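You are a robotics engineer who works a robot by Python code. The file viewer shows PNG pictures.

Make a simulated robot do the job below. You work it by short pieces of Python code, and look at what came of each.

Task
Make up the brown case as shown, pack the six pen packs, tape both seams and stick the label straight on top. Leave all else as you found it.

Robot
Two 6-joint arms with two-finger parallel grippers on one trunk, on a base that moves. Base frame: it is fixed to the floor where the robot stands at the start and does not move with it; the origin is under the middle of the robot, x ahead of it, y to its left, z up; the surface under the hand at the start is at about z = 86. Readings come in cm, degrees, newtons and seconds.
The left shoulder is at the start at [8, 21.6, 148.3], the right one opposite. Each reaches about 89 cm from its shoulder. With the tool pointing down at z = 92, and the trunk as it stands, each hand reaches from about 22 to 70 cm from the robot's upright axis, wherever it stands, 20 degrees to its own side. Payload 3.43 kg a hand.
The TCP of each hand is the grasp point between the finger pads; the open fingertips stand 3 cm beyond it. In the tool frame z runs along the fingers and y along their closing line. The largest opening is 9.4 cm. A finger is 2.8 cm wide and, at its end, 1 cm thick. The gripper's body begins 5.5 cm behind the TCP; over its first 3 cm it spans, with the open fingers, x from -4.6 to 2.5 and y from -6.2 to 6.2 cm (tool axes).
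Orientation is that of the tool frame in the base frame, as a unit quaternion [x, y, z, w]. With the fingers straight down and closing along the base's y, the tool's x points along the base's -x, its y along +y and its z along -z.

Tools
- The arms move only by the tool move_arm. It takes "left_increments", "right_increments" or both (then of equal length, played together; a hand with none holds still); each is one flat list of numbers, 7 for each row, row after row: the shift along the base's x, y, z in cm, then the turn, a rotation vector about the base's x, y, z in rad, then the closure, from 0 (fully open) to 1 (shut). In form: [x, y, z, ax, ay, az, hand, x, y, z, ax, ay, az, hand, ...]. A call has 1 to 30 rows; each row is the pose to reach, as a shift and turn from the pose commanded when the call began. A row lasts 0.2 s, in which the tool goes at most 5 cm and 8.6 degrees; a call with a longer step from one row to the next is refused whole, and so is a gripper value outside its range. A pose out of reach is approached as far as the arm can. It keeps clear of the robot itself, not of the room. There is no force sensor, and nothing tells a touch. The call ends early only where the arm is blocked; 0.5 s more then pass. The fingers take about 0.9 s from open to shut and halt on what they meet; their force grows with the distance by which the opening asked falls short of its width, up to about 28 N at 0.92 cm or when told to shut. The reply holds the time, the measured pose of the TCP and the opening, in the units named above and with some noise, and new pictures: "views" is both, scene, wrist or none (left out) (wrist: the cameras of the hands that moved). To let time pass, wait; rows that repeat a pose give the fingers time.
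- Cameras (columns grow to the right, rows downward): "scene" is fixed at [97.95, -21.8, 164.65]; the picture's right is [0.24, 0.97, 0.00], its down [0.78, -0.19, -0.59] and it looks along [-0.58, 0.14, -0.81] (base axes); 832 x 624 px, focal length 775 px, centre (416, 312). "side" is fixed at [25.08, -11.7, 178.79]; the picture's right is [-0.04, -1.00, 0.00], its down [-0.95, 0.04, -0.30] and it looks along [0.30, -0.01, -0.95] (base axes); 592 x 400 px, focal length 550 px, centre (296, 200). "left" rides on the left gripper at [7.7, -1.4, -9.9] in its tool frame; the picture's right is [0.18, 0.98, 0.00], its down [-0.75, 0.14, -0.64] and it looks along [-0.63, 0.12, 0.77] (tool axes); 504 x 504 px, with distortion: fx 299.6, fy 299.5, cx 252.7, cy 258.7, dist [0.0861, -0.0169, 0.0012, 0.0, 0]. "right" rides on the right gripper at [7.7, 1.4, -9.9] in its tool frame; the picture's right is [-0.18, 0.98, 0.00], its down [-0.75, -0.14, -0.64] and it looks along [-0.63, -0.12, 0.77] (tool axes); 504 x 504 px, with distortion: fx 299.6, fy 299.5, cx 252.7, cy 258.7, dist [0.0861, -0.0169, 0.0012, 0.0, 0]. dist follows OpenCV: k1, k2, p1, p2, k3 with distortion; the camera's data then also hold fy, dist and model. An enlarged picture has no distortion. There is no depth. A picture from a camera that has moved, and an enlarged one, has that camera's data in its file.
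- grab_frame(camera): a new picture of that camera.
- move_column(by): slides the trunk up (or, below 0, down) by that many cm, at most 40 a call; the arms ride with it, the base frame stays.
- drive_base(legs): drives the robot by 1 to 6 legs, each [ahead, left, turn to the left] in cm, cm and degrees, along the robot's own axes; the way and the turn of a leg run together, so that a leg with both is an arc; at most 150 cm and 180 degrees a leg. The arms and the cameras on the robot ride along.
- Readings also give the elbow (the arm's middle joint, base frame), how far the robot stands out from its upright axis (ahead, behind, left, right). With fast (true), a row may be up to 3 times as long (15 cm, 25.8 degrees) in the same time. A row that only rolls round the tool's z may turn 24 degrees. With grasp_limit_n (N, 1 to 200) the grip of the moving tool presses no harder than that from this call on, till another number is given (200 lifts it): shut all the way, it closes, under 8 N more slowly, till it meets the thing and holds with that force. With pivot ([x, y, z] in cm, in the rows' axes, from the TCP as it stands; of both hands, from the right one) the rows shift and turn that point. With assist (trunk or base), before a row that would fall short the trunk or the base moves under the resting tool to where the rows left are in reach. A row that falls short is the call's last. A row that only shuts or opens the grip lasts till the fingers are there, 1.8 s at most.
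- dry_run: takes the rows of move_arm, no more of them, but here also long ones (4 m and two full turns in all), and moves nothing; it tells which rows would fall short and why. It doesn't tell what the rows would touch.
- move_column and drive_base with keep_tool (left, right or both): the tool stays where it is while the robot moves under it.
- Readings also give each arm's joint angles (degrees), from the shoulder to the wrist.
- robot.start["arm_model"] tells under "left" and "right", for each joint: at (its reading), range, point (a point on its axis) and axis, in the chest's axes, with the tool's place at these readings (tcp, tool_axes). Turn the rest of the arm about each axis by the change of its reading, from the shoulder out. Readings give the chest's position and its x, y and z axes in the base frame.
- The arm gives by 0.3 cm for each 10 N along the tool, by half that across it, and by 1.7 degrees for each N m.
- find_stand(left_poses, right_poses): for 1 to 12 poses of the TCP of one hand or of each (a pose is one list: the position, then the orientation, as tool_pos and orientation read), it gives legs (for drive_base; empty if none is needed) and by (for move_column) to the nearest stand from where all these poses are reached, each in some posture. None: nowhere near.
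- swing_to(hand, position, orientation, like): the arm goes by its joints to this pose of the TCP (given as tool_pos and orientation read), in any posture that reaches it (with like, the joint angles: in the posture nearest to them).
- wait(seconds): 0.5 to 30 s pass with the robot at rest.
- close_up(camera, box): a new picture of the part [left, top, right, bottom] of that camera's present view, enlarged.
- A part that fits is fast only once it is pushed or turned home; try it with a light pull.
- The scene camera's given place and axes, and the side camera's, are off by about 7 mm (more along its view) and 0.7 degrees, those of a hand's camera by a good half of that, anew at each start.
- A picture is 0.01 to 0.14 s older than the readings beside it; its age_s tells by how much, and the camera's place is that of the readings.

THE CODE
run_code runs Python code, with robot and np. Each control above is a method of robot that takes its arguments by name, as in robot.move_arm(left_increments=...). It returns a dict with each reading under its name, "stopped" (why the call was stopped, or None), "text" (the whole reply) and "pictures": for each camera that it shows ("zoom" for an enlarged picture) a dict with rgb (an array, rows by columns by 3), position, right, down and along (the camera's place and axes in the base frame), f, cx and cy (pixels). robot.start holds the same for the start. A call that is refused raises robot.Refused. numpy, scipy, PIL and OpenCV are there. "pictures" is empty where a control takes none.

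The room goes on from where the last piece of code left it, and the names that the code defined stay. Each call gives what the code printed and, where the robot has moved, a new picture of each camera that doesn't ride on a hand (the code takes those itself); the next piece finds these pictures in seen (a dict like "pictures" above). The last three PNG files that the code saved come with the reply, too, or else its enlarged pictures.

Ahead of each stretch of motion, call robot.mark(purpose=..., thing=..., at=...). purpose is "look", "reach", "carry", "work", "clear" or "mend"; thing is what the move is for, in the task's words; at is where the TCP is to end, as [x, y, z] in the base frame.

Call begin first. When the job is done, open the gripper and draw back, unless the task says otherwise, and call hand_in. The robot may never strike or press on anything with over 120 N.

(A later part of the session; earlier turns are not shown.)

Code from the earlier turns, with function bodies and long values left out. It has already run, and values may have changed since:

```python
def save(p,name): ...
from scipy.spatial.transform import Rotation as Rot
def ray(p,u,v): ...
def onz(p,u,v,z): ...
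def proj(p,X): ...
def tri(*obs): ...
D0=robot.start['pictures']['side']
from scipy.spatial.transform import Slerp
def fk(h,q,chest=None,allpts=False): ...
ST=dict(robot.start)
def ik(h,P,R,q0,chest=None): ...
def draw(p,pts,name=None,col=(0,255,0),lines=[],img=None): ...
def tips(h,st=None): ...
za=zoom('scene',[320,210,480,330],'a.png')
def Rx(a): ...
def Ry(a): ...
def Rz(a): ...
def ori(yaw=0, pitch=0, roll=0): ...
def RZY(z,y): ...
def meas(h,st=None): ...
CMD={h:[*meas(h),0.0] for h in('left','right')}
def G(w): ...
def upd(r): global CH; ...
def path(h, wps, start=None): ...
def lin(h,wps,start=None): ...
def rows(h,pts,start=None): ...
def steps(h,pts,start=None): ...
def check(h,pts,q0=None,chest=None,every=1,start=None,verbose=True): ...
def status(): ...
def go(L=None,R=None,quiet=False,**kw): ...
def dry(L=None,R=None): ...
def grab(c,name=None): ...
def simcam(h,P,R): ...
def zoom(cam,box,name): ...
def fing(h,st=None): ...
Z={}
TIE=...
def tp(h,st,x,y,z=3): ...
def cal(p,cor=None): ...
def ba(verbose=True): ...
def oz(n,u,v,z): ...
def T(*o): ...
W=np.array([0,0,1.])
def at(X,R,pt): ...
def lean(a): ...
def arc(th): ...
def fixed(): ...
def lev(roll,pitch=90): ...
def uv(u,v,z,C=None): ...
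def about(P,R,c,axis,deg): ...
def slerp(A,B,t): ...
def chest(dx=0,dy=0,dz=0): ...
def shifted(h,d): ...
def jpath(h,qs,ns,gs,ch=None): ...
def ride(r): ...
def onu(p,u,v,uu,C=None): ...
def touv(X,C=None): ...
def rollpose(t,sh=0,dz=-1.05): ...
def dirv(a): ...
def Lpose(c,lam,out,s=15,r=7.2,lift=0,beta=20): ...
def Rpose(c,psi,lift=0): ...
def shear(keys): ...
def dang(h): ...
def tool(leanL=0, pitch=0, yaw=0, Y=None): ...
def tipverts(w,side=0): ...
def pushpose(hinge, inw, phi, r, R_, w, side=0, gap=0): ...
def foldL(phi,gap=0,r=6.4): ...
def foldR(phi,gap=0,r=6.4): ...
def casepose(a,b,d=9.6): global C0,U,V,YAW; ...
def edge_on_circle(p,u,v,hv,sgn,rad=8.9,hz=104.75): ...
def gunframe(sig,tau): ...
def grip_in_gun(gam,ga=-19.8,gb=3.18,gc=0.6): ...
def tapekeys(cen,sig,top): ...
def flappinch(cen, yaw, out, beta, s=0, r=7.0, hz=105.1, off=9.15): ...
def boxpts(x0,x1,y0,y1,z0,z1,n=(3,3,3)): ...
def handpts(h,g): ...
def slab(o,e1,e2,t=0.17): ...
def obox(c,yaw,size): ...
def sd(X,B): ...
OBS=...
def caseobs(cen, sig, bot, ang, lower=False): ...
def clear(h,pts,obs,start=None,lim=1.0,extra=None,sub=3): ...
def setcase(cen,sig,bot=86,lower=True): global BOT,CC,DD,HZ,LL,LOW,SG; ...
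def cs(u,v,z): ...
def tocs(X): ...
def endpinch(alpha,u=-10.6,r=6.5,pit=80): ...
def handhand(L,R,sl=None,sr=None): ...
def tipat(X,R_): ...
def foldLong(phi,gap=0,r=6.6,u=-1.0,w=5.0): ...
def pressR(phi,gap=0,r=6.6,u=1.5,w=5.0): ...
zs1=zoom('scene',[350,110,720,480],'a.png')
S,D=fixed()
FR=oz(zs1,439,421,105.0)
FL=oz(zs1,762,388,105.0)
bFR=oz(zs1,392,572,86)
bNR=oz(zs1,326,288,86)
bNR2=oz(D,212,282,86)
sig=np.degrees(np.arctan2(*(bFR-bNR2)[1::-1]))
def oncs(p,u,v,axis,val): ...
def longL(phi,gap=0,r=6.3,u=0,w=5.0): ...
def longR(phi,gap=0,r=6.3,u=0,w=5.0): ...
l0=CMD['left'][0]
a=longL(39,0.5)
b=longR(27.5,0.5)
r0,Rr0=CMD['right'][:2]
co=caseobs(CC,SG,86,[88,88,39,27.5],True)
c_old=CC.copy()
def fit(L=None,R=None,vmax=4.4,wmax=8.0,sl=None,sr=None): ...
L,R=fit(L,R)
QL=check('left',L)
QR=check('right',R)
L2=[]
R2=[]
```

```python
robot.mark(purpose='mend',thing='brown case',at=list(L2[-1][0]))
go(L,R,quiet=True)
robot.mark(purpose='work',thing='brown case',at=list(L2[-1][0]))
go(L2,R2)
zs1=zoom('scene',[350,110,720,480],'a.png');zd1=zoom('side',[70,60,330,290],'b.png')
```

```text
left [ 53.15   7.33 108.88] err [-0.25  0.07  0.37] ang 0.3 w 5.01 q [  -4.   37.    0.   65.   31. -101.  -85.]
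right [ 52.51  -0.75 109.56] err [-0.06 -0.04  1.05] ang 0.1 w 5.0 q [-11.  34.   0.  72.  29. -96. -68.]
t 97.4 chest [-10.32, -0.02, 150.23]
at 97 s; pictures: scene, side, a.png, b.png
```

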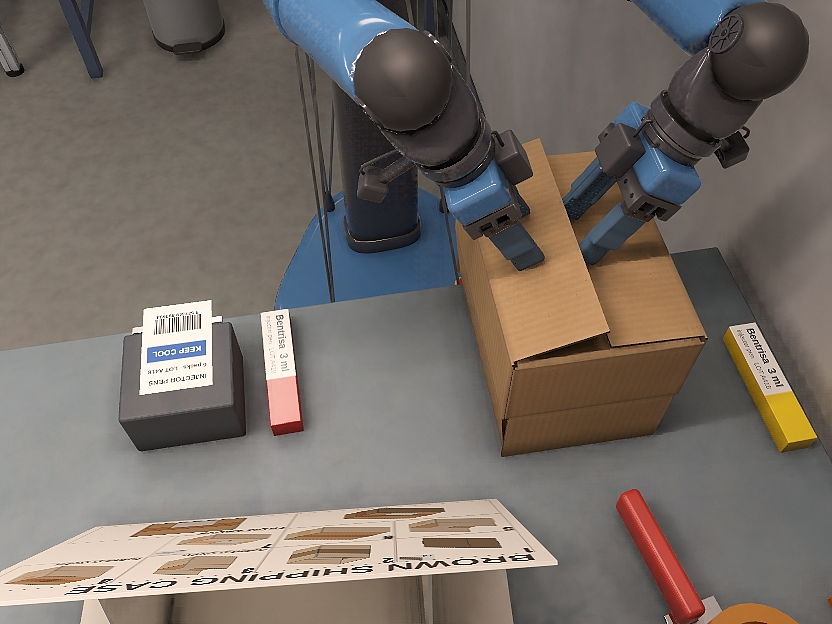

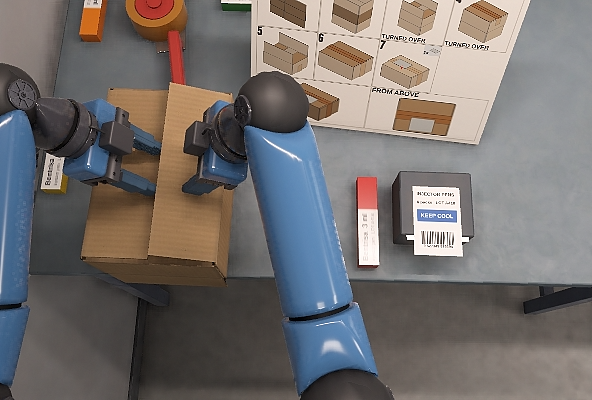

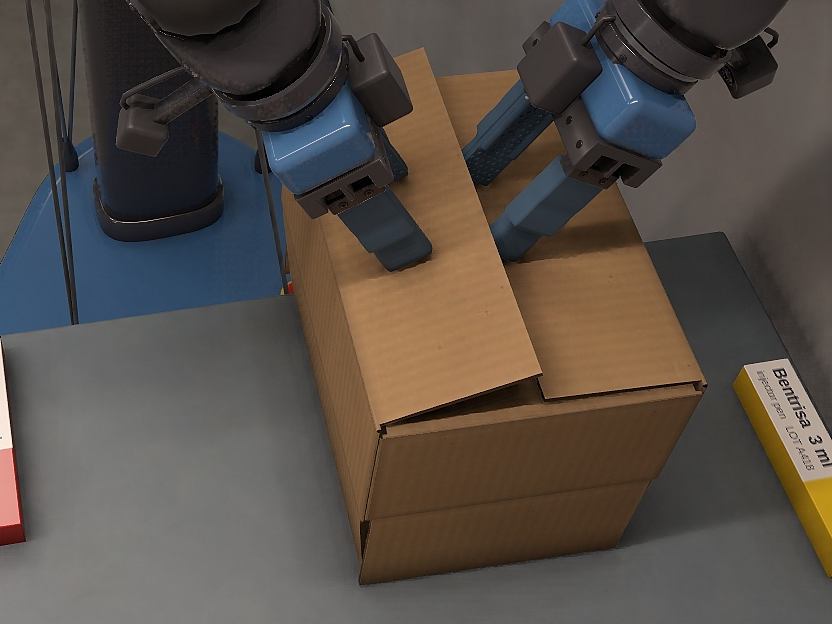

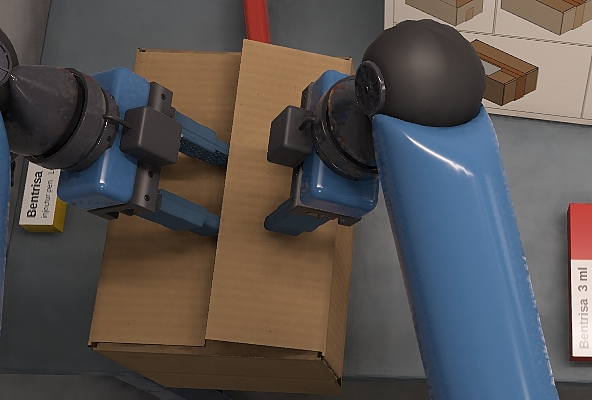

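```python
FR=T((zs1,383,432),(zd1,349,58));FL=T((zs1,705,388),(zd1,137,50));NL=oz(zd1,91,346,105.1);NR=oz(zd1,325,356,105.1);print(FR,FL,NL,NR)
print('bottom far flap',oz(zs1,361,584,86.2),oz(zs1,618,547,86.2),'lower crease',oz(zs1,368,520,95.2),oz(zs1,651,479,95.2),'bottom NR',oz(zd1,341,393,86))
zoom('scene',[470,380,560,470],'a.png');grab('left','b.png');grab('right','c.png');
```

```text
(array([ 65.49,  -4.21, 105.05]), [0.03, 0.03]) (array([ 66.99,  13.96, 104.99]), [0.13, 0.13]) [ 41.16  16.03 105.1 ] [ 39.62  -2.18 105.1 ]
bottom far flap [65.76 -3.69 86.2 ] [67.3 13.7 86.2] lower crease [65.67 -4.11 95.2 ] [67.12 13.47 95.2 ] bottom NR [39.74 -1.15 86.  ]
at 97 s; pictures: a.png, b.png, c.png
```

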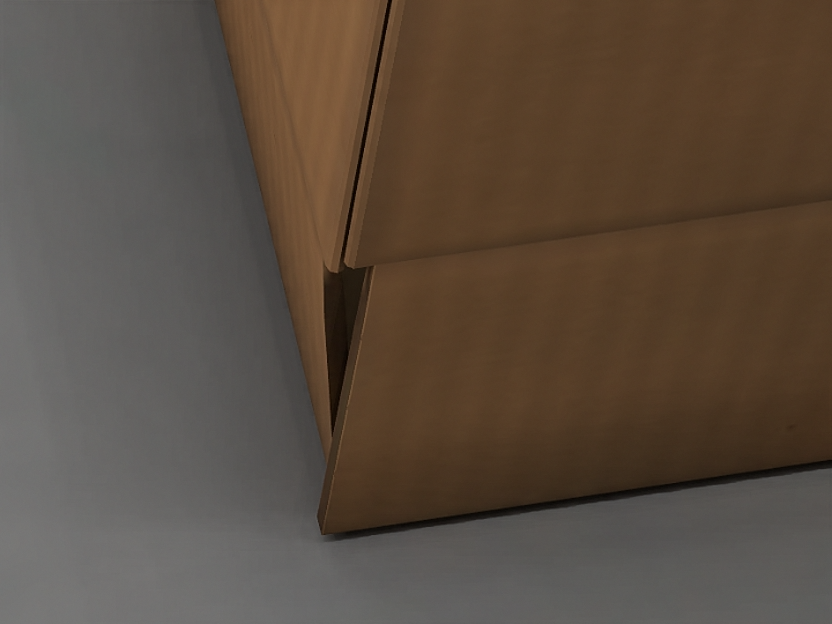

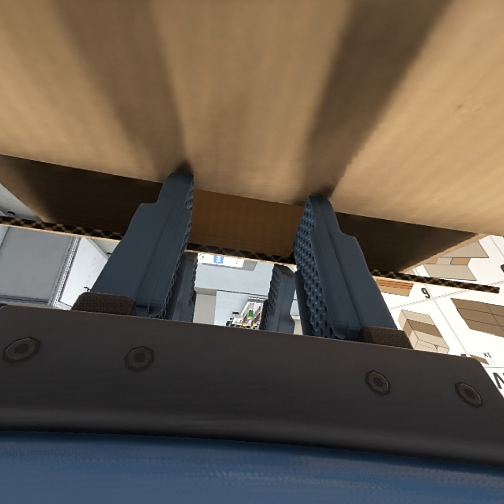

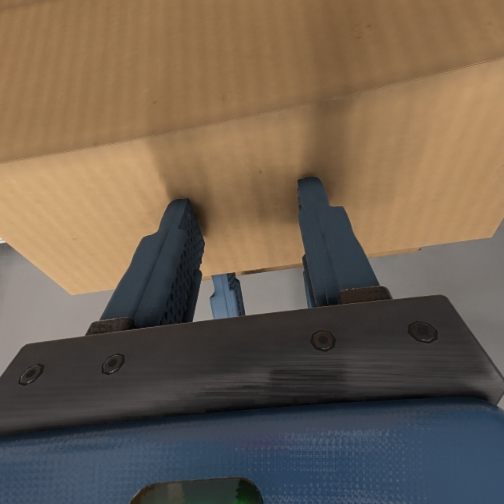

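```python
setcase((53.32,5.92),-4.6)
L2=[longL(p,r=r_) for p,r_ in[(80,7.9),(64,7.7),(50,7.0),(46,6.3),(54,6.2),(66,6.0),(78,5.8),(87,5.8),(92,5.8),(93,5.8)]]
R2=[longR(p,r=r_) for p,r_ in[(70,3.0),(58,3.6),(48,5.0),(46,6.3),(54,6.2),(66,6.0),(78,5.8),(87,5.8),(92,5.8),(93,5.8)]]
check('left',L2);check('right',R2);handhand(L2,R2)
robot.mark(purpose='mend',thing='brown case',at=list(L2[-1][0]))
go(L2,R2)
zs1=zoom('scene',[350,110,720,480],'a.png');zd1=zoom('side',[70,60,330,290],'b.png')
```

```text
left n 10 step 2.7 3.1 bad [] 
  min [  -4.   36.    0.   64.   27. -106.  -87.] max [   0.   38.    0.   75.   31. -101.  -84.] end [  -2.   37.    0.   64.   31. -101.  -87.]
right n 10 step 1.7 2.7 bad [] 
  min [-14.  33.   0.  66.  23. -99. -69.] max [-11.  36.   0.  79.  28. -91. -67.] end [-14.  36.   0.  66.  28. -91. -68.]
   hand-hand [3.7 6.5 8.9 9.1 7.4 4.4 2.6 1.9 1.8 1.8]
left [ 53.39  10.02 108.83] err [-0.22  0.51  0.43] ang 0.3 w 4.97 q [  -2.   37.    0.   65.   31. -102.  -86.]
right [ 52.98   1.89 109.54] err [-0.05 -0.44  1.14] ang 0.4 w 5.0 q [-14.  36.   0.  68.  28. -94. -67.]
t 99.7 chest [-10.3, -0.02, 150.23]
at 100 s; pictures: scene, side, a.png, b.png
```

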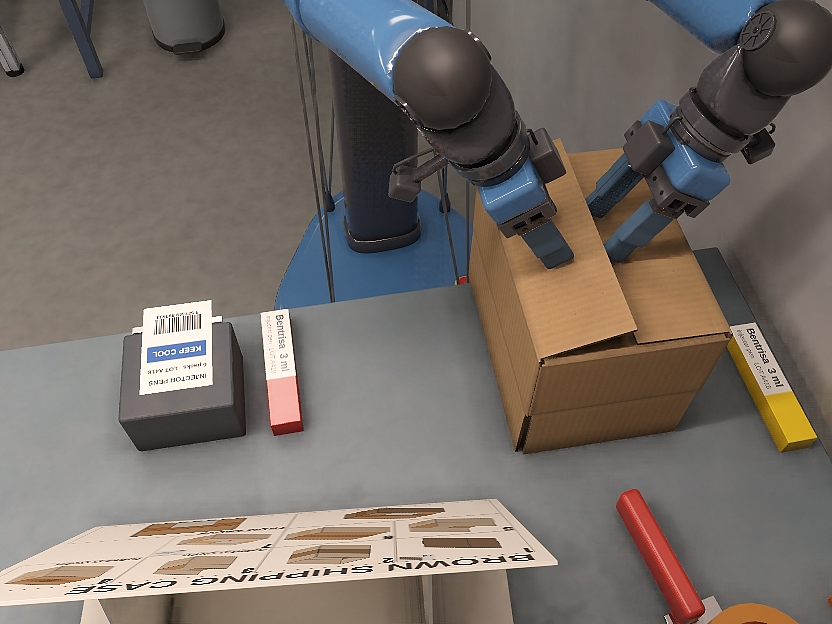

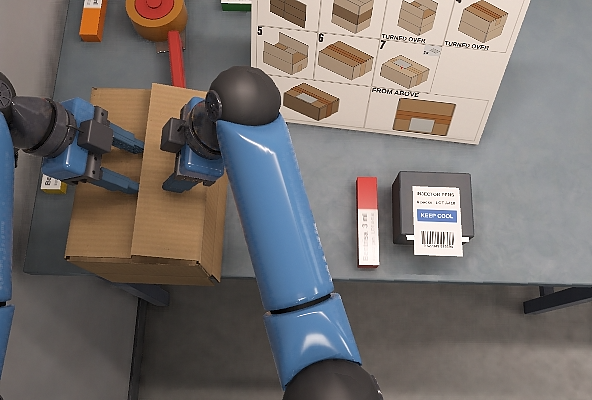

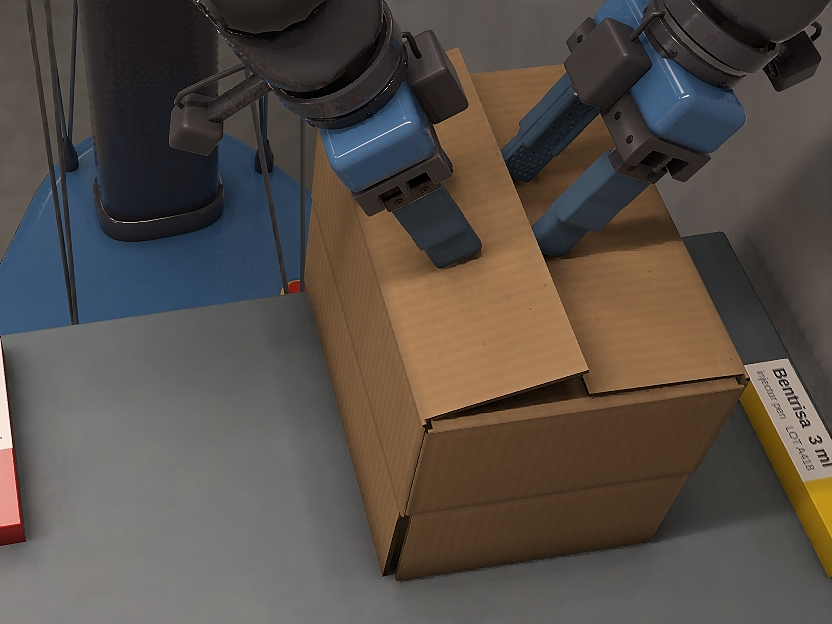

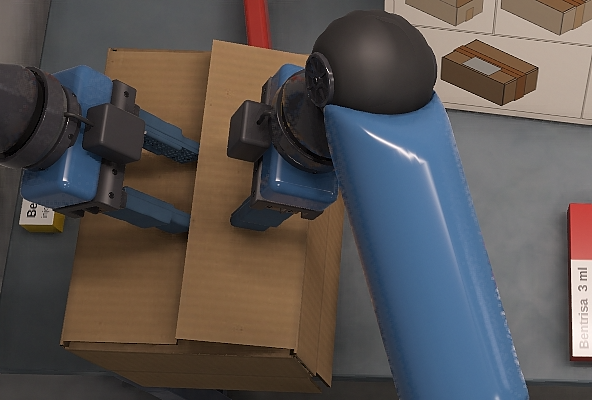

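```python
FR=T((zs1,429,426),(zd1,322,57))[0];FL=T((zs1,746,378),(zd1,108,49))[0];tipR=T((zs1,587,372),(zd1,213,40))[0];tipL=oz(zs1,588,393,105.4)
sig=-4.8;setcase((FR+FL)/2-dirv(sig)*13.0,sig);print(CC,tocs(FR),tocs(FL),tocs(tipR),tocs(tipL))
for h in('left','right'):
    P,R_=meas(h);print(h,np.array([tocs(P+R_@v) for v in tipverts(5)[[0,4]]]))
zoom('left',[100,120,400,330],'a.png');zoom('scene',[570,200,670,360],'b.png');grab('right','c.png');
```

```text
[53.42  8.37  0.  ] [ 13.1   -9.09 105.04] [ 12.9    9.09 105.22] [ 12.74  -0.61 107.81] [ 12.61  -0.06 105.4 ]
left [[ -2.65  -1.   106.88]
 [ -2.66   1.26 105.58]]
right [[  2.59  -3.86 107.58]
 [  2.6   -6.12 106.29]]
at 100 s; pictures: a.png, b.png, c.png
```

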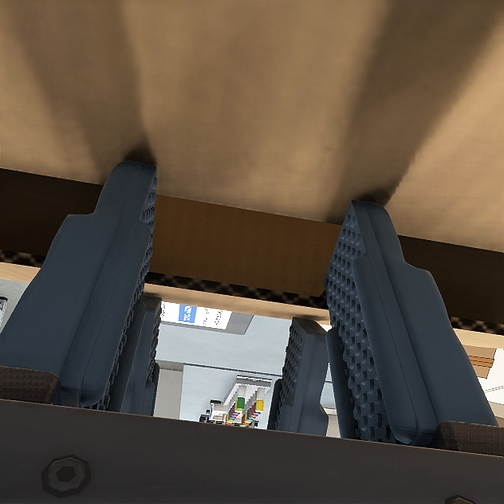

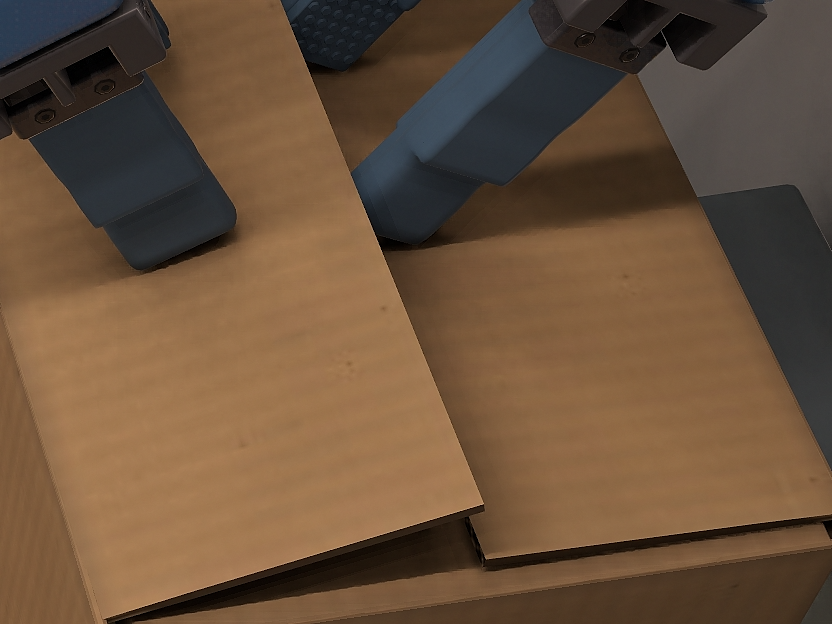

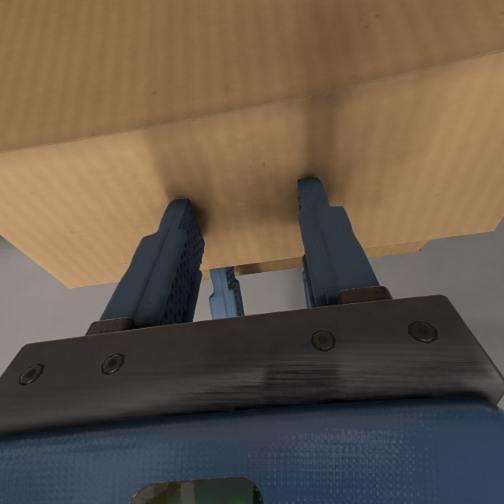

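```python
l0=CMD['left'][0];r0=CMD['right'][0]
L=path('left',[(l0+LL*1.2+W*0.15,None,None,2),(l0+LL*3.0+W*0.1,None,None,2),(l0+LL*3.0,None,None,1)])
R=path('right',[(r0+W*0.5-LL*0.3,None,None,2),(r0+W*0.2-LL*0.3,None,None,2),(r0-W*0.15-LL*0.3,None,None,1)])
robot.mark(purpose='mend',thing='brown case',at=list(L[-1][0]))
go(L,R)
zs1=zoom('scene',[380,110,750,480],'a.png');zd1=zoom('side',[50,60,310,290],'b.png')
```

```text
left [ 53.83  12.22 108.69] err [-0.03 -0.28  0.29] ang 0.6 w 4.98 q [   1.   37.    0.   64.   31. -103.  -89.]
right [ 53.24   2.15 108.82] err [0.23 0.12 0.57] ang 0.4 w 5.0 q [-14.  36.   0.  67.  29. -92. -68.]
t 101.1 chest [-10.21, -0.02, 150.21]
at 101 s; pictures: scene, side, a.png, b.png
```

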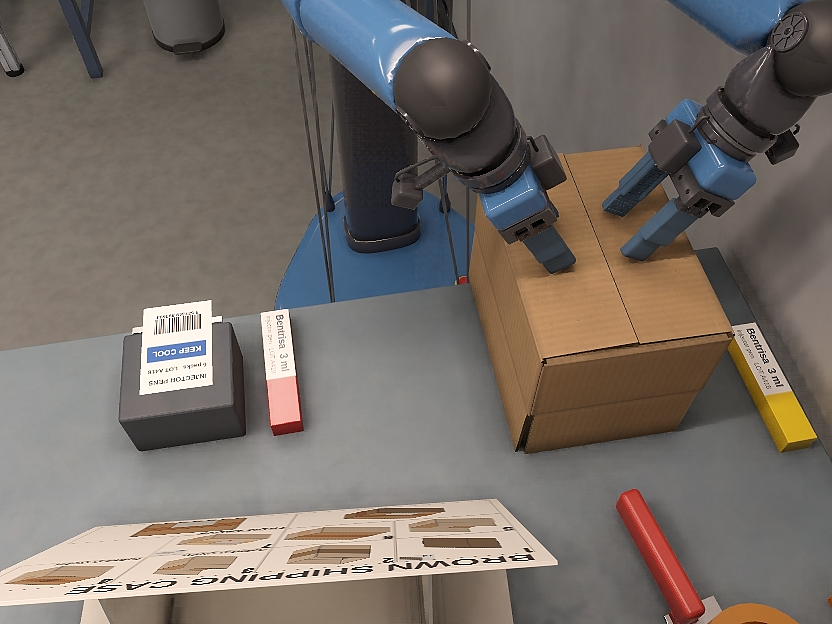

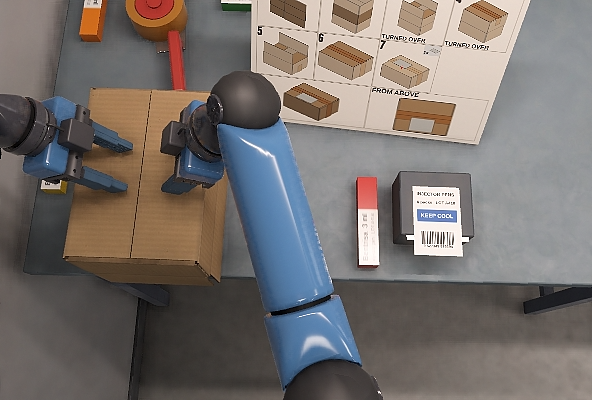

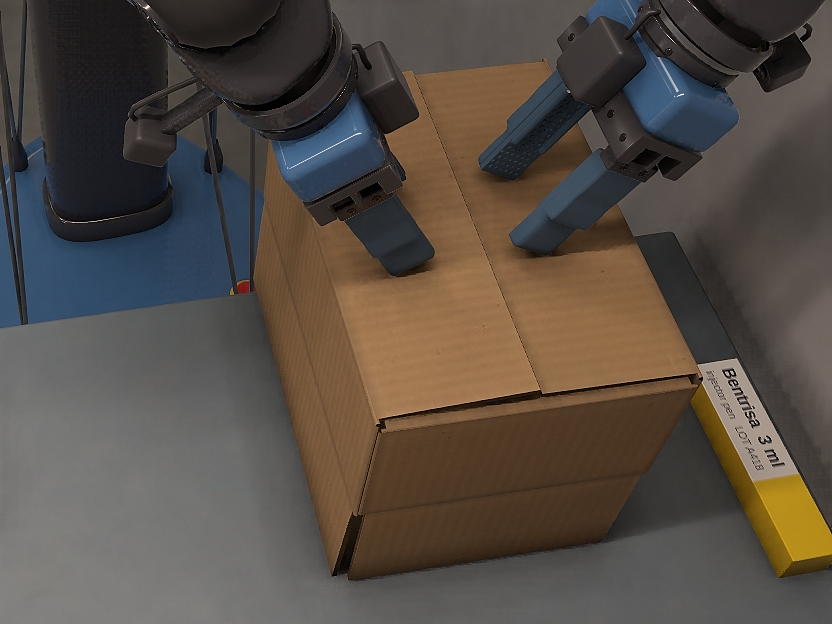

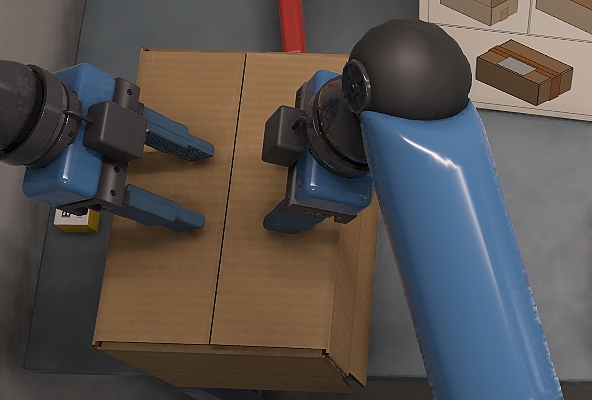

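```python
FR=T((zs1,381,424),(zd1,356,57))[0];FL=T((zs1,699,376),(zd1,141,49))[0]
setcase((FR+FL)/2-dirv(-4.8)*13.0,-4.8);print(CC)
for h in('left','right'):
    P,R_=meas(h);print(h,tocs(P+R_@tipverts(5)[4]))
L=[longL(p,r=5.5,u=0.2) for p in(84,70,55,42)]+[longL(36,gap=1.5,r=5.7)]
R=[longR(p,r=3.0,u=0.2) for p in(84,70,55,42)]+[longR(36,gap=2,r=3.5)]
L+=path('left',[(cs(-1,9,119),tool(22,18,-90,Y=SG),None,3)],start=L[-1])
R+=path('right',[(cs(-1,-11,119),tool(-18,18,75,Y=SG),None,3)],start=R[-1])
L,R=fit(L,R);check('left',L);check('right',R)
robot.mark(purpose='clear',thing='brown case',at=list(L[-1][0]))
go(L,R)
zs1=zoom('scene',[400,90,770,460],'a.png');zd1=zoom('side',[100,260,220,340],'b.png');zs2=zoom('scene',[260,150,520,345],'c.png')
```

```text
[53.39  8.49  0.  ]
left [ -2.37   3.34 105.45]
right [  2.88  -5.92 105.57]
left n 8 step 2.1 3.8 bad [] 
  min [   1.   32.    0.   64.   26. -110.  -92.] max [   5.   38.    0.   94.   30. -104.  -88.] end [   5.   32.    0.   94.   26. -110.  -91.]
right n 8 step 2.4 5.5 bad [] 
  min [ -16.   30.    0.   67.   11. -105.  -69.] max [-12.  36.   0.  97.  28. -93. -52.] end [ -16.   31.    0.   97.   11. -105.  -52.]
left [ 53.08  17.57 119.14] err [-0.07  0.03  0.14] ang 0.2 w 4.98 q [   5.   32.    0.   94.   26. -110.  -90.]
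right [ 51.54  -2.29 118.9 ] err [ 0.07  0.1  -0.1 ] ang 0.3 w 5.0 q [ -16.   30.    0.   98.   11. -105.  -52.]
t 103.8 chest [-9.74, 0.04, 150.31]
at 104 s; pictures: scene, side, a.png, b.png, c.png
```

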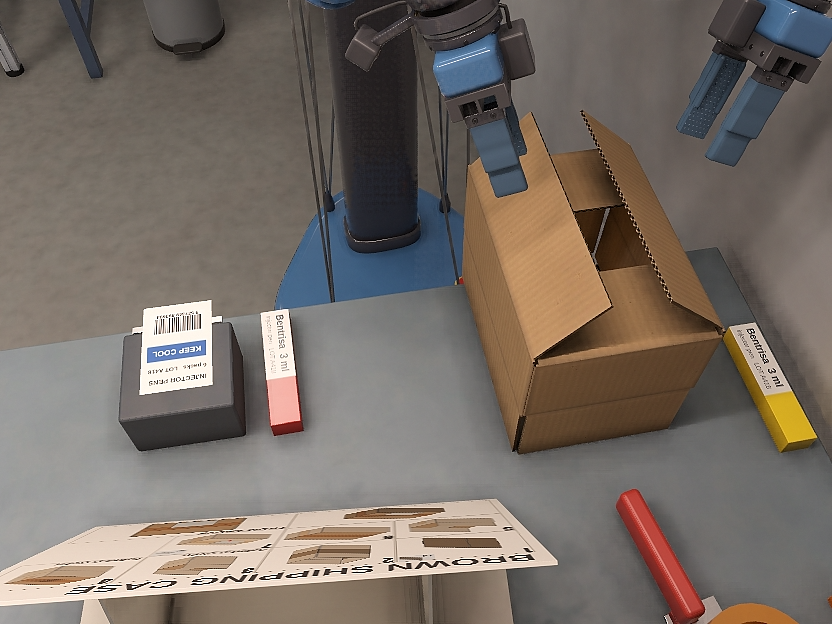

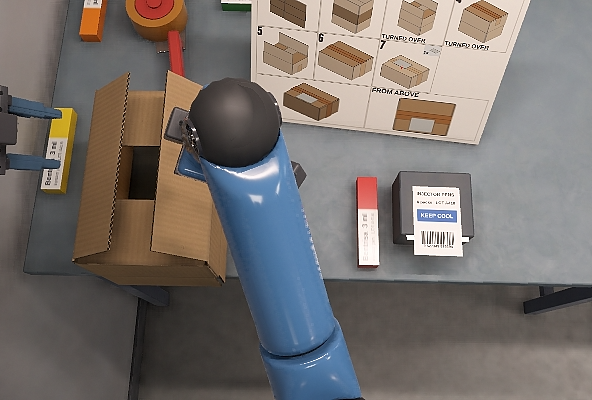

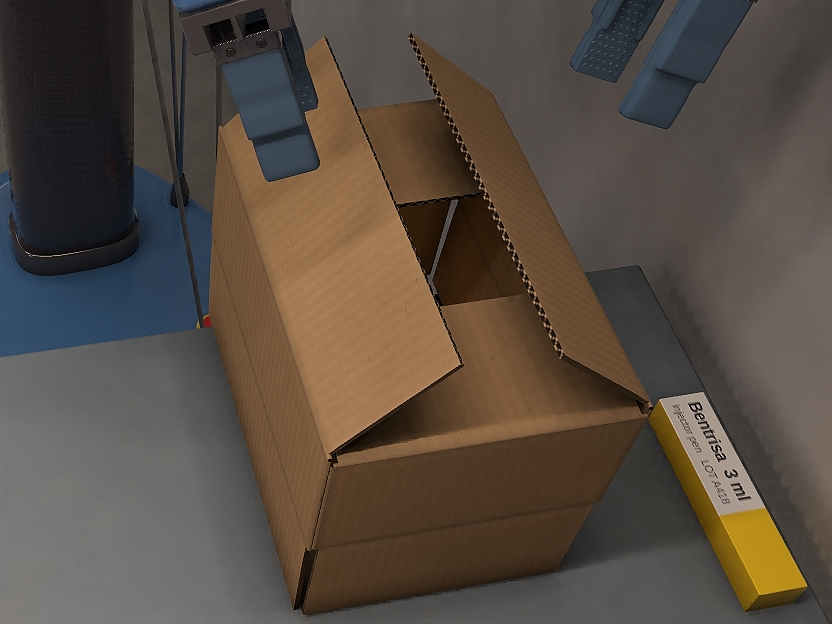

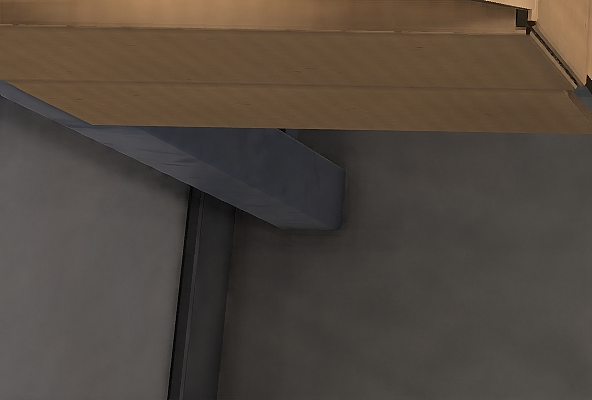

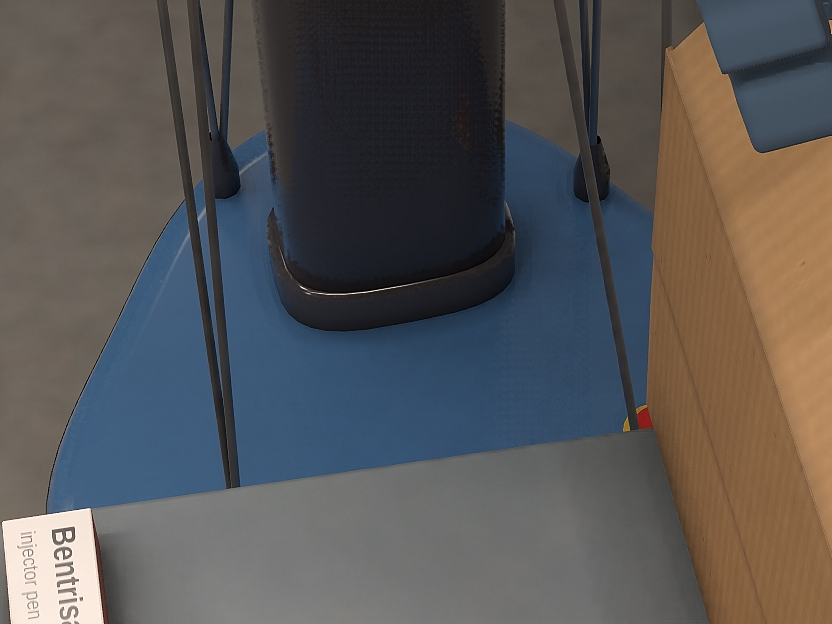

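```python
def shiftcam(p,dx):
    q=cal(p);q['position']=q['position']-np.array([dx,0,0]);return q
A=shiftcam(za,0.17);B=shiftcam(zs2,-9.57)
print('left anchor',tri((A,722,170),(B,592,200)))
for z in(22,26,30):print(z,'ring front',onz(B,400,325,z),'right edge',onz(B,47,505,z),onz(B,110,330,z),'anchors',onz(B,225,197,z),onz(B,592,200,z))
def plane(p,a,b):
    o,d1=ray(p,*a);_,d2=ray(p,*b);n=np.cross(d1,d2);return n/np.linalg.norm(n),o
def line_at(pl1,pl2,z):
    M=np.array([pl1[0],pl2[0],[0,0,1]]);return np.linalg.solve(M,[pl1[0]@pl1[1],pl2[0]@pl2[1],z])
def mir(pl):return pl[0]*[1,-1,1],pl[1]*[1,-1,1]+[0,-0.3,0]
pLn=plane(B,(558,0),(632,428));pLs=plane(A,(690,0),(738,290))
for nm,pR in(('a',plane(B,(160,0),(228,487))),('b',plane(B,(190,0),(236,487)))):
    print(nm,[line_at(pLn,mir(pR),z) for z in(30,60,86)])
print('parallax',[line_at(pLn,pLs,z) for z in(30,60,86)])
print('leg foot',oz(zd1,279,229,0),oz(zd1,340,230,0),oz(zd1,346,170,0))
print('base front',[onz(shiftcam(D0,.17),u,v,26) for u,v in[(165,398),(200,381),(250,377),(300,378),(320,385)]])
print(robot.find_stand(right_poses=[[83.9,7.7,89.5,*Rot.from_matrix(ori(6,10)).as_quat()]])['text'])
```

```text
left anchor (array([-8.71, 14.68, 32.02]), [0.31, 0.31])
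22 ring front [-8.67 -0.12 22.  ] right edge [  1.51 -27.99  22.  ] [-13.34 -21.22  22.  ] anchors [-24.47 -10.52  22.  ] [-17.4   17.09  22.  ]
26 ring front [-5.4  -0.73 26.  ] right edge [  4.49 -27.82  26.  ] [ -9.94 -21.24  26.  ] anchors [-20.76 -10.84  26.  ] [-13.89  16.    26.  ]
30 ring front [-2.13 -1.34 30.  ] right edge [  7.48 -27.65  30.  ] [ -6.54 -21.26  30.  ] anchors [-17.05 -11.15  30.  ] [-10.38  14.91  30.  ]
a [array([-5.83, 14.33, 30.  ]), array([-27.5 ,  12.73,  60.  ]), array([-46.28,  11.34,  86.  ])]
b [array([-1.34, 13.72, 30.  ]), array([-16.7 ,  11.25,  60.  ]), array([-30.01,   9.11,  86.  ])]
parallax [array([26.6 ,  9.89, 30.  ]), array([16.77,  6.66, 60.  ]), array([ 8.24,  3.87, 86.  ])]
leg foot [48.01 31.26  0.  ] [47.78 27.29  0.  ] [51.65 27.01  0.  ]
base front [array([20.54, 21.91, 26.  ]), array([24.38, 12.82, 26.  ]), array([24.83, -0.36, 26.  ]), array([ 24.03, -13.54,  26.  ]), array([ 22.06, -18.72,  26.  ])]
legs: [[30.0, 0.0, 0.0], [0.0, 0.0, 30.0]]
by: -20.0
at 104 s; pictures: scene, side
```

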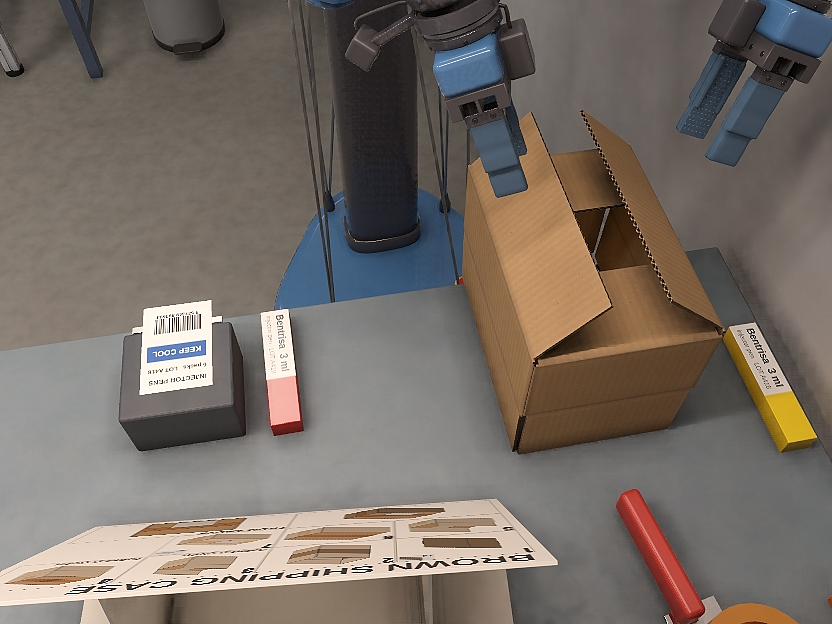

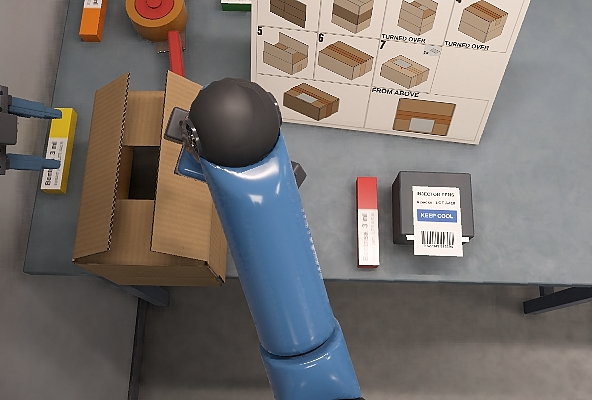

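```python
S,D=fixed()
FR=oz(zs1,334,458,105.05);FL=oz(zs1,649,408,105.05);setcase((FR+FL)/2-dirv(-4.8)*13.0,-4.8);print(CC,np.degrees(np.arctan2(*(FL-FR)[1::-1]))-90)
for nm,px in(('right tip',(461,364)),('left tip',(562,355))):
    X=oncs(zs1,*px,0,12.65);print(nm,X,np.degrees(np.arctan2(9-abs(X[1]),X[2]-105.1)))
def stand(bx,by,hd,z=150.3): return (np.array([bx,by,z]),Rz(hd))
def armclear(h,Q,obs,ch=None,lim=3):
    res={}
    for i,q in enumerate(Q):
        _,_,p=fk(h,q,ch,True);e=p[3]
        for nm,X,rad in(('upper',np.linspace(p[1],e,8),5.0),('elbow',e[None],5.3),('fore',np.r_[np.linspace(e,p[4],4),np.linspace(p[4],p[5],8)],4.2)):
            for n,B in obs.items():
                d=sd(X,B).min()-rad
                if d<lim:res.setdefault((nm,n),{})[i]=round(float(d),1)
    print('   arm',h,res if res else 'clear')
def tapekeys(top):
    c=CC+W*top;d=DD
    return [(c+d*15.5-W*5,-6),(c+d*14.6+W*1.3,0),(c+d*8+W*1.3,10),(c+W*1.3,25),(c-d*8+W*1.3,38),(c-d*13+W*1.3,45),(c-d*14.6-W*2,50),(c-d*14.6-W*6.5,50),(c-d*14.6-W*6.5,30)]
for bx,by,hd in[(-4,0,0),(-1,0,0),(2,0,0),(-1,-5,0),(2,-5,0),(-2,-5,10),(-5,-8,20),(-2,-8,20)]:
    out=[];q=[-10,55,0,40,75,-90,90]
    for X,tau in tapekeys(105.4):
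        Gm=gunframe(SG,tau);p,r=grip_in_gun(8)
        q,e=ik('right',X+Gm@p,Gm@r,q,stand(bx,by,hd));q2=q.copy();q[3]=max(q[3],25);out.append((q2,e))
    Q=np.array([o[0] for o in out]);print(bx,by,hd,'err %.1f'%max(o[1] for o in out),Q.min(0).round(),Q.max(0).round())
co=caseobs(CC,SG,86,[88,88,42,42],True)
Pg=np.array([83.9,7.7,89.5]);Rg=ori(5.8,8)
for st in[(24,-8,20,150),(28,-8,20,150),(24,-8,20,145),(20,-8,20,143),(30,-7,0,143),(32,-7,0,146),(24,-8,30,150)]:
    q,e=ik('right',Pg,Rg,[-20,50,0,40,0,-60,20],stand(*st));print(st,round(e,1),q.round());armclear('right',[q],{**co,**OBS},stand(*st),6)
```

```text
[53.07  7.82  0.  ] -3.432943645606855
right tip [ 12.65  -3.17 111.66] 41.601010210606375
left tip [ 12.65   2.24 111.27] 47.58089019123086
-4 0 0 err 4.7 [-32. -24.   0.  12.  66. -79.  54.] [ -6.  66.   0. 132.  84. -48. 101.]
-1 0 0 err 2.4 [-37. -28.   0.  12.  64. -80.  53.] [ -6.  61.   0. 136.  85. -43. 105.]
2 0 0 err 0.1 [-44. -32.   0.  12.  61. -80.  53.] [ -6.  60.   0. 139.  85. -36. 108.]
-1 -5 0 err 3.0 [-48. -22.   0.  12.  55. -75.  62.] [-11.  61.   0. 132.  86. -34. 105.]
2 -5 0 err 0.7 [-54. -25.   0.  12.  50. -75.  65.] [-11.  61.   0. 135.  86. -27. 108.]
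-2 -5 10 err 0.7 [-40. -27.   0.  12.  55. -77.  60.] [  1.  61.   0. 136.  86. -31. 108.]
-5 -8 20 err 0.6 [-32. -27.   0.  12.  53. -76.  62.] [ 10.  61.   0. 136.  86. -29. 108.]
-2 -8 20 err 0.0 [-40. -29.   0.  40.  47. -77.  67.] [ 10.  47.   0. 138.  83. -21. 111.]
(24, -8, 20, 150) 0.0 [-18.  36.   0.  36.  -5. -66.  34.]
   arm right {('fore', 'flap right'): {0: 2.7}}
(28, -8, 20, 150) 0.0 [-21.  27.   0.  51.  -5. -72.  36.]
   arm right {('fore', 'wall far'): {0: 4.8}, ('fore', 'flap far'): {0: 4.7}, ('fore', 'wall right'): {0: 4.5}, ('fore', 'flap right'): {0: 2.5}}
(24, -8, 20, 145) 0.0 [-18.  32.   0.  54.  -4. -78.  33.]
   arm right {('fore', 'wall far'): {0: 2.6}, ('fore', 'flap far'): {0: 2.6}, ('fore', 'wall right'): {0: 2.3}, ('fore', 'flap right'): {0: 1.0}}
(20, -8, 20, 143) 0.0 [-16.  39.   0.  45.  -4. -76.  30.]
   arm right {('fore', 'wall far'): {0: 3.0}, ('fore', 'flap far'): {0: 2.9}, ('fore', 'wall right'): {0: 2.7}, ('fore', 'flap right'): {0: 0.7}}
(30, -7, 0, 143) 0.0 [-40.  37.   0.  48.  -5. -78.  35.]
   arm right {('fore', 'wall far'): {0: 3.0}, ('fore', 'flap far'): {0: 3.0}, ('fore', 'wall right'): {0: 2.6}, ('fore', 'flap right'): {0: 1.5}}
(32, -7, 0, 146) 0.0 [-41.  35.   0.  46.  -5. -74.  36.]
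   arm right {('fore', 'wall far'): {0: 4.3}, ('fore', 'flap far'): {0: 4.3}, ('fore', 'wall right'): {0: 4.0}, ('fore', 'flap right'): {0: 2.3}}
(24, -8, 30, 150) 0.0 [ -7.  25.   0.  55.  -4. -73.  33.]
   arm right {('fore', 'wall far'): {0: 4.2}, ('fore', 'flap far'): {0: 4.1}, ('fore', 'wall right'): {0: 3.8}, ('fore', 'flap right'): {0: 1.5}}
at 104 s; pictures: none, as the robot has not moved
```

```python
def legto(x,y,hd):
    bx,by,bh=ST['robot x, y, heading'];th=hd-bh;d=Rz(-(bh+th/2))@[x-bx,y-by,0];k=1 if abs(th)<.1 else np.radians(th/2)/np.sin(np.radians(th/2))
    return [float(d[0]*k),float(d[1]*k),float(th)]
def torobot(P,R_,st):   # pose that ends at (P,R_) after driving to stand st
    bx,by,bh=ST['robot x, y, heading'];M=Rz(bh-st[2]);return np.array([bx,by,0])+M@(np.array(P)-[st[0],st[1],0]),M@R_
stG=(24,-8,20)
Pr,Rr=torobot([83.9,7.7,119.5],ori(5.8,12),stG);print(Pr)
Pl=np.array([41.5,12.5,122.]);Rl=ori(-5,35)
L=path('left',[(Pl,Rl,G(9),8)]);R=path('right',[(Pr,Rr,G(5),8)])
L,R=fit(L,R);QL=check('left',L);QR=check('right',R);clear('left',L,{**co,**OBS},lim=2);clear('right',R,{**co,**OBS},lim=2);handhand(L,R)
st0=ST['robot x, y, heading'];leg=legto(*stG);print(leg)
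def drivecheck(leg,ql,qr,gl,gr,obs,extraR=None):
    x,y,h=ST['robot x, y, heading'];z=ST['chest position'][2];n=12;PL=[];PR=[]
    for i in range(n):
        d=Rz(h+leg[2]/n/2)@[leg[0]/n,leg[1]/n,0];x+=d[0];y+=d[1];h+=leg[2]/n;ch=stand(x,y,h,z)
        PL.append((*fk('left',ql,ch),gl));PR.append((*fk('right',qr,ch),gr))
        for hh,q in(('left',ql),('right',qr)):
            p=fk(hh,q,ch,True)[2]
            for nm,X,rad in(('elbow',p[3][None],5.3),('fore',np.linspace(p[3],p[5],8),4.2)):
                for k,B in obs.items():
                    if sd(X,B).min()-rad<2:print('   drive',i,hh,nm,k,round(sd(X,B).min()-rad,1))
    clear('left',PL,obs,start=PL[0],lim=2,sub=1);clear('right',PR,obs,start=PR[0],lim=2,sub=1,extra=extraR);print('   ends',round(x,1),round(y,1),round(h,1),PL[-1][0],PR[-1][0])
drivecheck(leg,QL[-1],QR[-1],L[-1][2],R[-1][2],{**co,**OBS})
```

```text
[ 52.1   -5.77 119.5 ]
left n 12 step 1.1 7.5 bad [] 
  min [ -14.   11.    0.   99.   -6. -109.  -82.] max [   4.   29.    0.  132.   26. -105.    6.] end [ -14.   11.    0.  132.   -6. -109.    6.]
right n 12 step 0.3 7.3 bad [(11, 0.5, 6)] 
  min [ -19.   30.    0.   89.   -7. -115.  -45.] max [ -16.   37.    0.   99.    9. -105.   29.] end [ -19.   37.    0.   89.   -7. -115.   29.]
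   left clear
   right clear
   hand-hand [13.7 13.  12.2 11.6 11.3 11.2 11.  10.5  9.9  9.6  8.   6.5]
[31.843079660480804, -13.666199414205336, 19.9]
   left clear
   right clear
   ends 24.0 -8.0 20.0 [ 67.89  21.24 122.  ] [ 84.35   7.87 119.17]
at 104 s; pictures: none, as the robot has not moved
```

```python
Pr,Rr=torobot([83.5,7.0,119.0],ori(5.8,17),stG)
L=path('left',[(Pl+[0,2,0],Rl,G(9),8)]);R=path('right',[(Pr,Rr,G(5),8)]);L,R=fit(L,R);check('right',R)
robot.mark(purpose='reach',thing='tape gun',at=[83.9,7.7,89.5])
go(L,R,quiet=True)
ride(robot.drive_base(legs=[leg]));print(ST['robot x, y, heading']);status()
R=path('right',[(np.array([82.7,7.6,99.5]),ori(5.8,8),G(5.5),6)]);Q=check('right',R);armclear('right',Q,{**co,**OBS});clear('right',R,{**co,**OBS},lim=2)
```

```text
right n 12 step 0.3 7.2 bad [] 
  min [ -19.   29.    0.   95.  -10. -113.  -45.] max [ -16.   33.    0.  100.    9. -105.   28.] end [ -19.   33.    0.   95.  -10. -113.   28.]
[23.46, -8.14, 20.3]
left [ 66.87  23.21 122.17] err [0. 0. 0.] ang 0.0 w 8.98 q [ -11.   11.    0.  133.   -4. -109.    4.]
right [ 83.3    7.33 118.79] err [0. 0. 0.] ang 0.0 w 5.0 q [ -20.   34.    0.   94.  -10. -113.   28.]
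t 110.2 chest [23.8, -8.04, 150.28]
right n 6 step 3.2 1.4 bad [] 
  min [ -19.   28.    0.   67.   -9. -110.   30.] max [-18.  32.   0.  91.  -4. -89.  33.] end [-18.  29.   0.  67.  -4. -89.  33.]
   arm right clear
   right clear
at 110 s; pictures: scene, side
```

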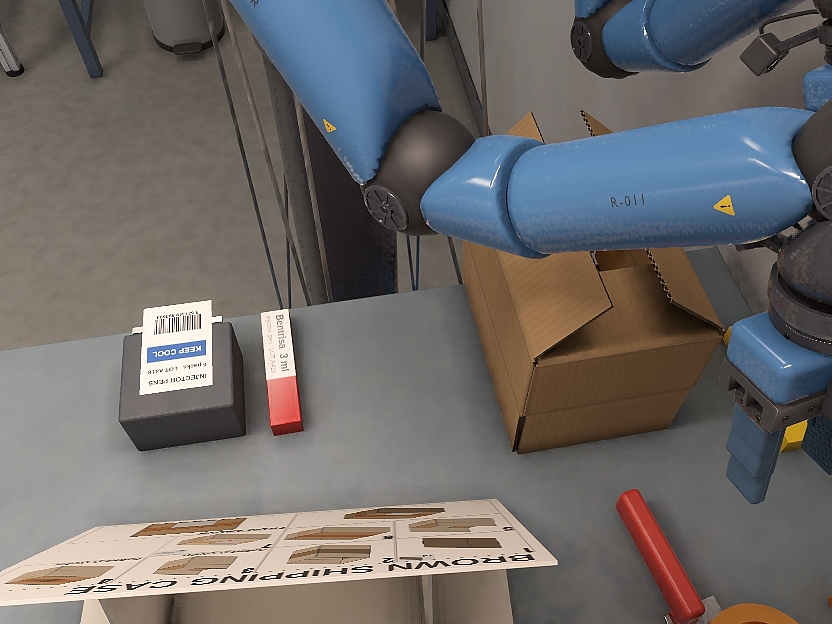

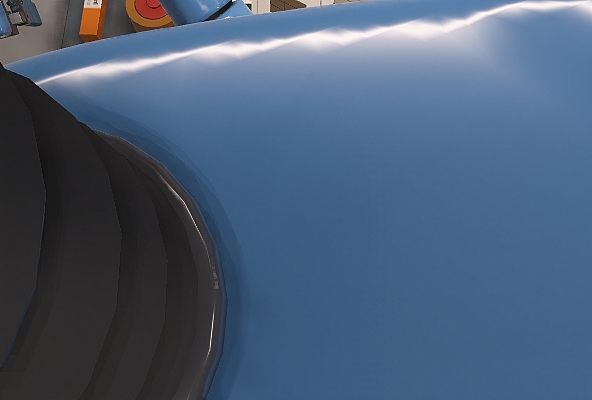

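```python
g1=grab('right','a.png');g1z=zoom('right',[180,60,340,260],'b.png');gl1=grab('left')
go(None,R)
g2=grab('right','c.png')
```

```text
left [ 66.71  23.12 122.15] err [-0.16 -0.09 -0.02] ang 0.1 w 8.98 q [ -11.   11.    0.  133.   -4. -109.    4.]
right [82.52  7.5  99.62] err [-0.18 -0.1   0.12] ang 0.4 w 5.52 q [-18.  29.   0.  67.  -4. -89.  32.]
t 112.5 chest [23.45, -8.01, 150.14]
at 113 s; pictures: scene, side, a.png, b.png, c.png
```

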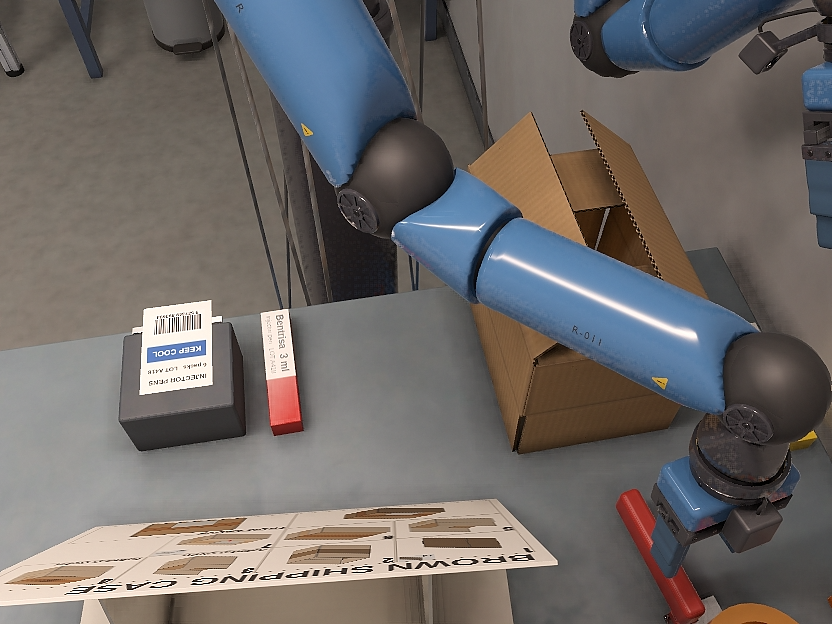

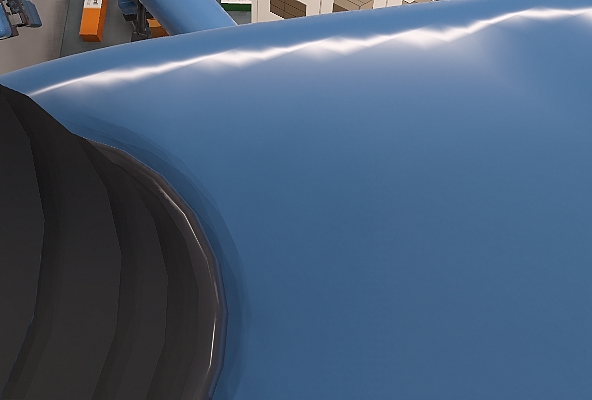

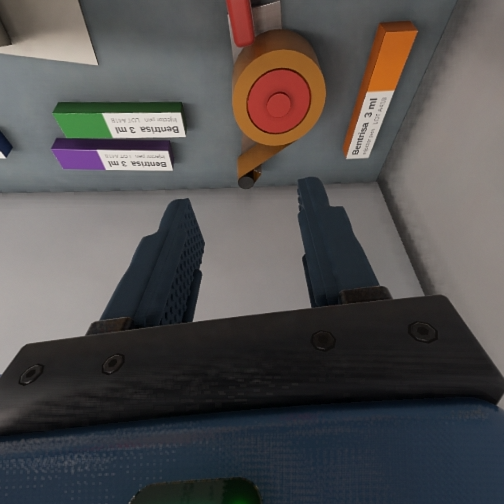

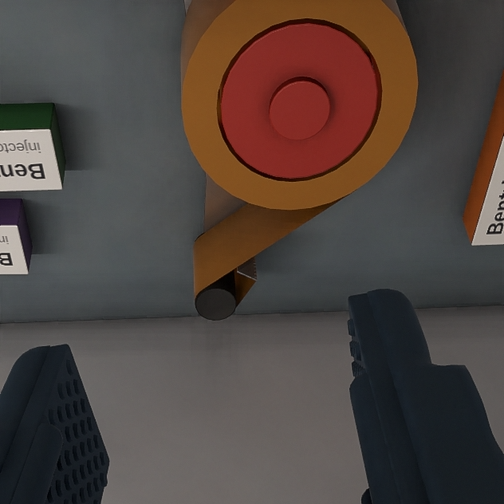

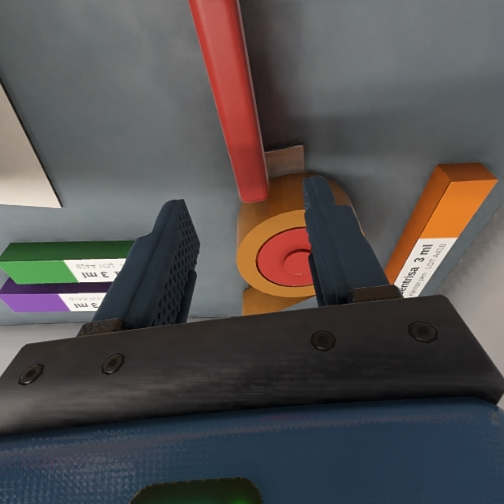

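```python
Z.update(g1=g1,g1z=g1z,g2=g2)
TIE.update({'roller':[('zL2',175,423),('g1z',215,300)],'blade':[('zL2',248,397),('g1z',256,279)],'hub':[('zL2',308,168),('g1z',299,110),('dA',249,5)],
'grNL':[('zL3',441,254),('g1z',50,129)],'grFL':[('zL3',446,296),('g1z',62,189)],'grNR':[('zL3',172,239),('g1',53,113)],'puNL':[('zL3',414,322),('g1z',20,229)],'puFL':[('zL3',417,353),('g1z',29,274)],
'orFR':[('zfl',350,249),('g1z',472,244)],'strut':[('zL3',274,157),('g1',97,64),('g2',62,207)]})
TIE['plateL']+=[('g2',304,146)];TIE['orNL']=[('dC',83,96),('zL1',463,332),('g2',498,179),('g1',417,29)];TIE['orNR']=[('dC',133,97),('zL1',403,331),('g2',449,182),('g1',386,31)]
PT=ba(False)
for k in('roller','blade','hub','plateL','grNL','grFL','grNR','puNL','puFL','orFR','orNL','orNR','strut','redNR','labNR','labFL','yebNR'):print(k,PT[k])
for u,v in[(190,0),(236,0),(243,200),(268,198)]:print('handle',oz(g2,u,v,90.3))
```

```text
scene [ 0.12  0.67 -0.7  -0.86  0.11 -0.  ]
side [ 0.43  0.14  0.05 -0.04  0.23  0.29]
left [ 0.32 -0.06  1.1   0.    0.22 -0.16]
right [ 0.21  0.1   0.38  0.8  -0.09 -0.3 ]
[('wallNL', 'dD', array([-0.2,  5.3])), ('fix', 'za', array([7.1, 2.4])), ('fix', 'za', array([-7.9,  3.7]))]
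roller [104.16   6.47  91.1 ]
blade [103.02   8.89  90.92]
hub [93.02 11.3  91.44]
plateL [85.13 11.84 86.49]
grNL [95.02 -1.03 87.67]
grFL [98.1  -1.26 88.12]
grNR [ 93.6  -16.44  88.31]
puNL [100.44  -4.13  88.06]
puFL [103.47  -4.61  88.12]
orFR [104.12  21.89  88.2 ]
orNL [88.76 26.26 87.94]
orNR [88.77 23.   87.72]
strut [89.61 -9.42 85.99]
redNR [ 41.61 -26.93  88.28]
labNR [ 41.55 -39.46  93.21]
labFL [ 53.5  -32.78  93.32]
yebNR [57.37 27.15 85.96]
handle [76.07  5.67 90.3 ]
handle [76.22  7.7  90.3 ]
handle [86.86  6.9  90.3 ]
handle [86.85  8.71 90.3 ]
at 113 s; pictures: none, as the robot has not moved
```

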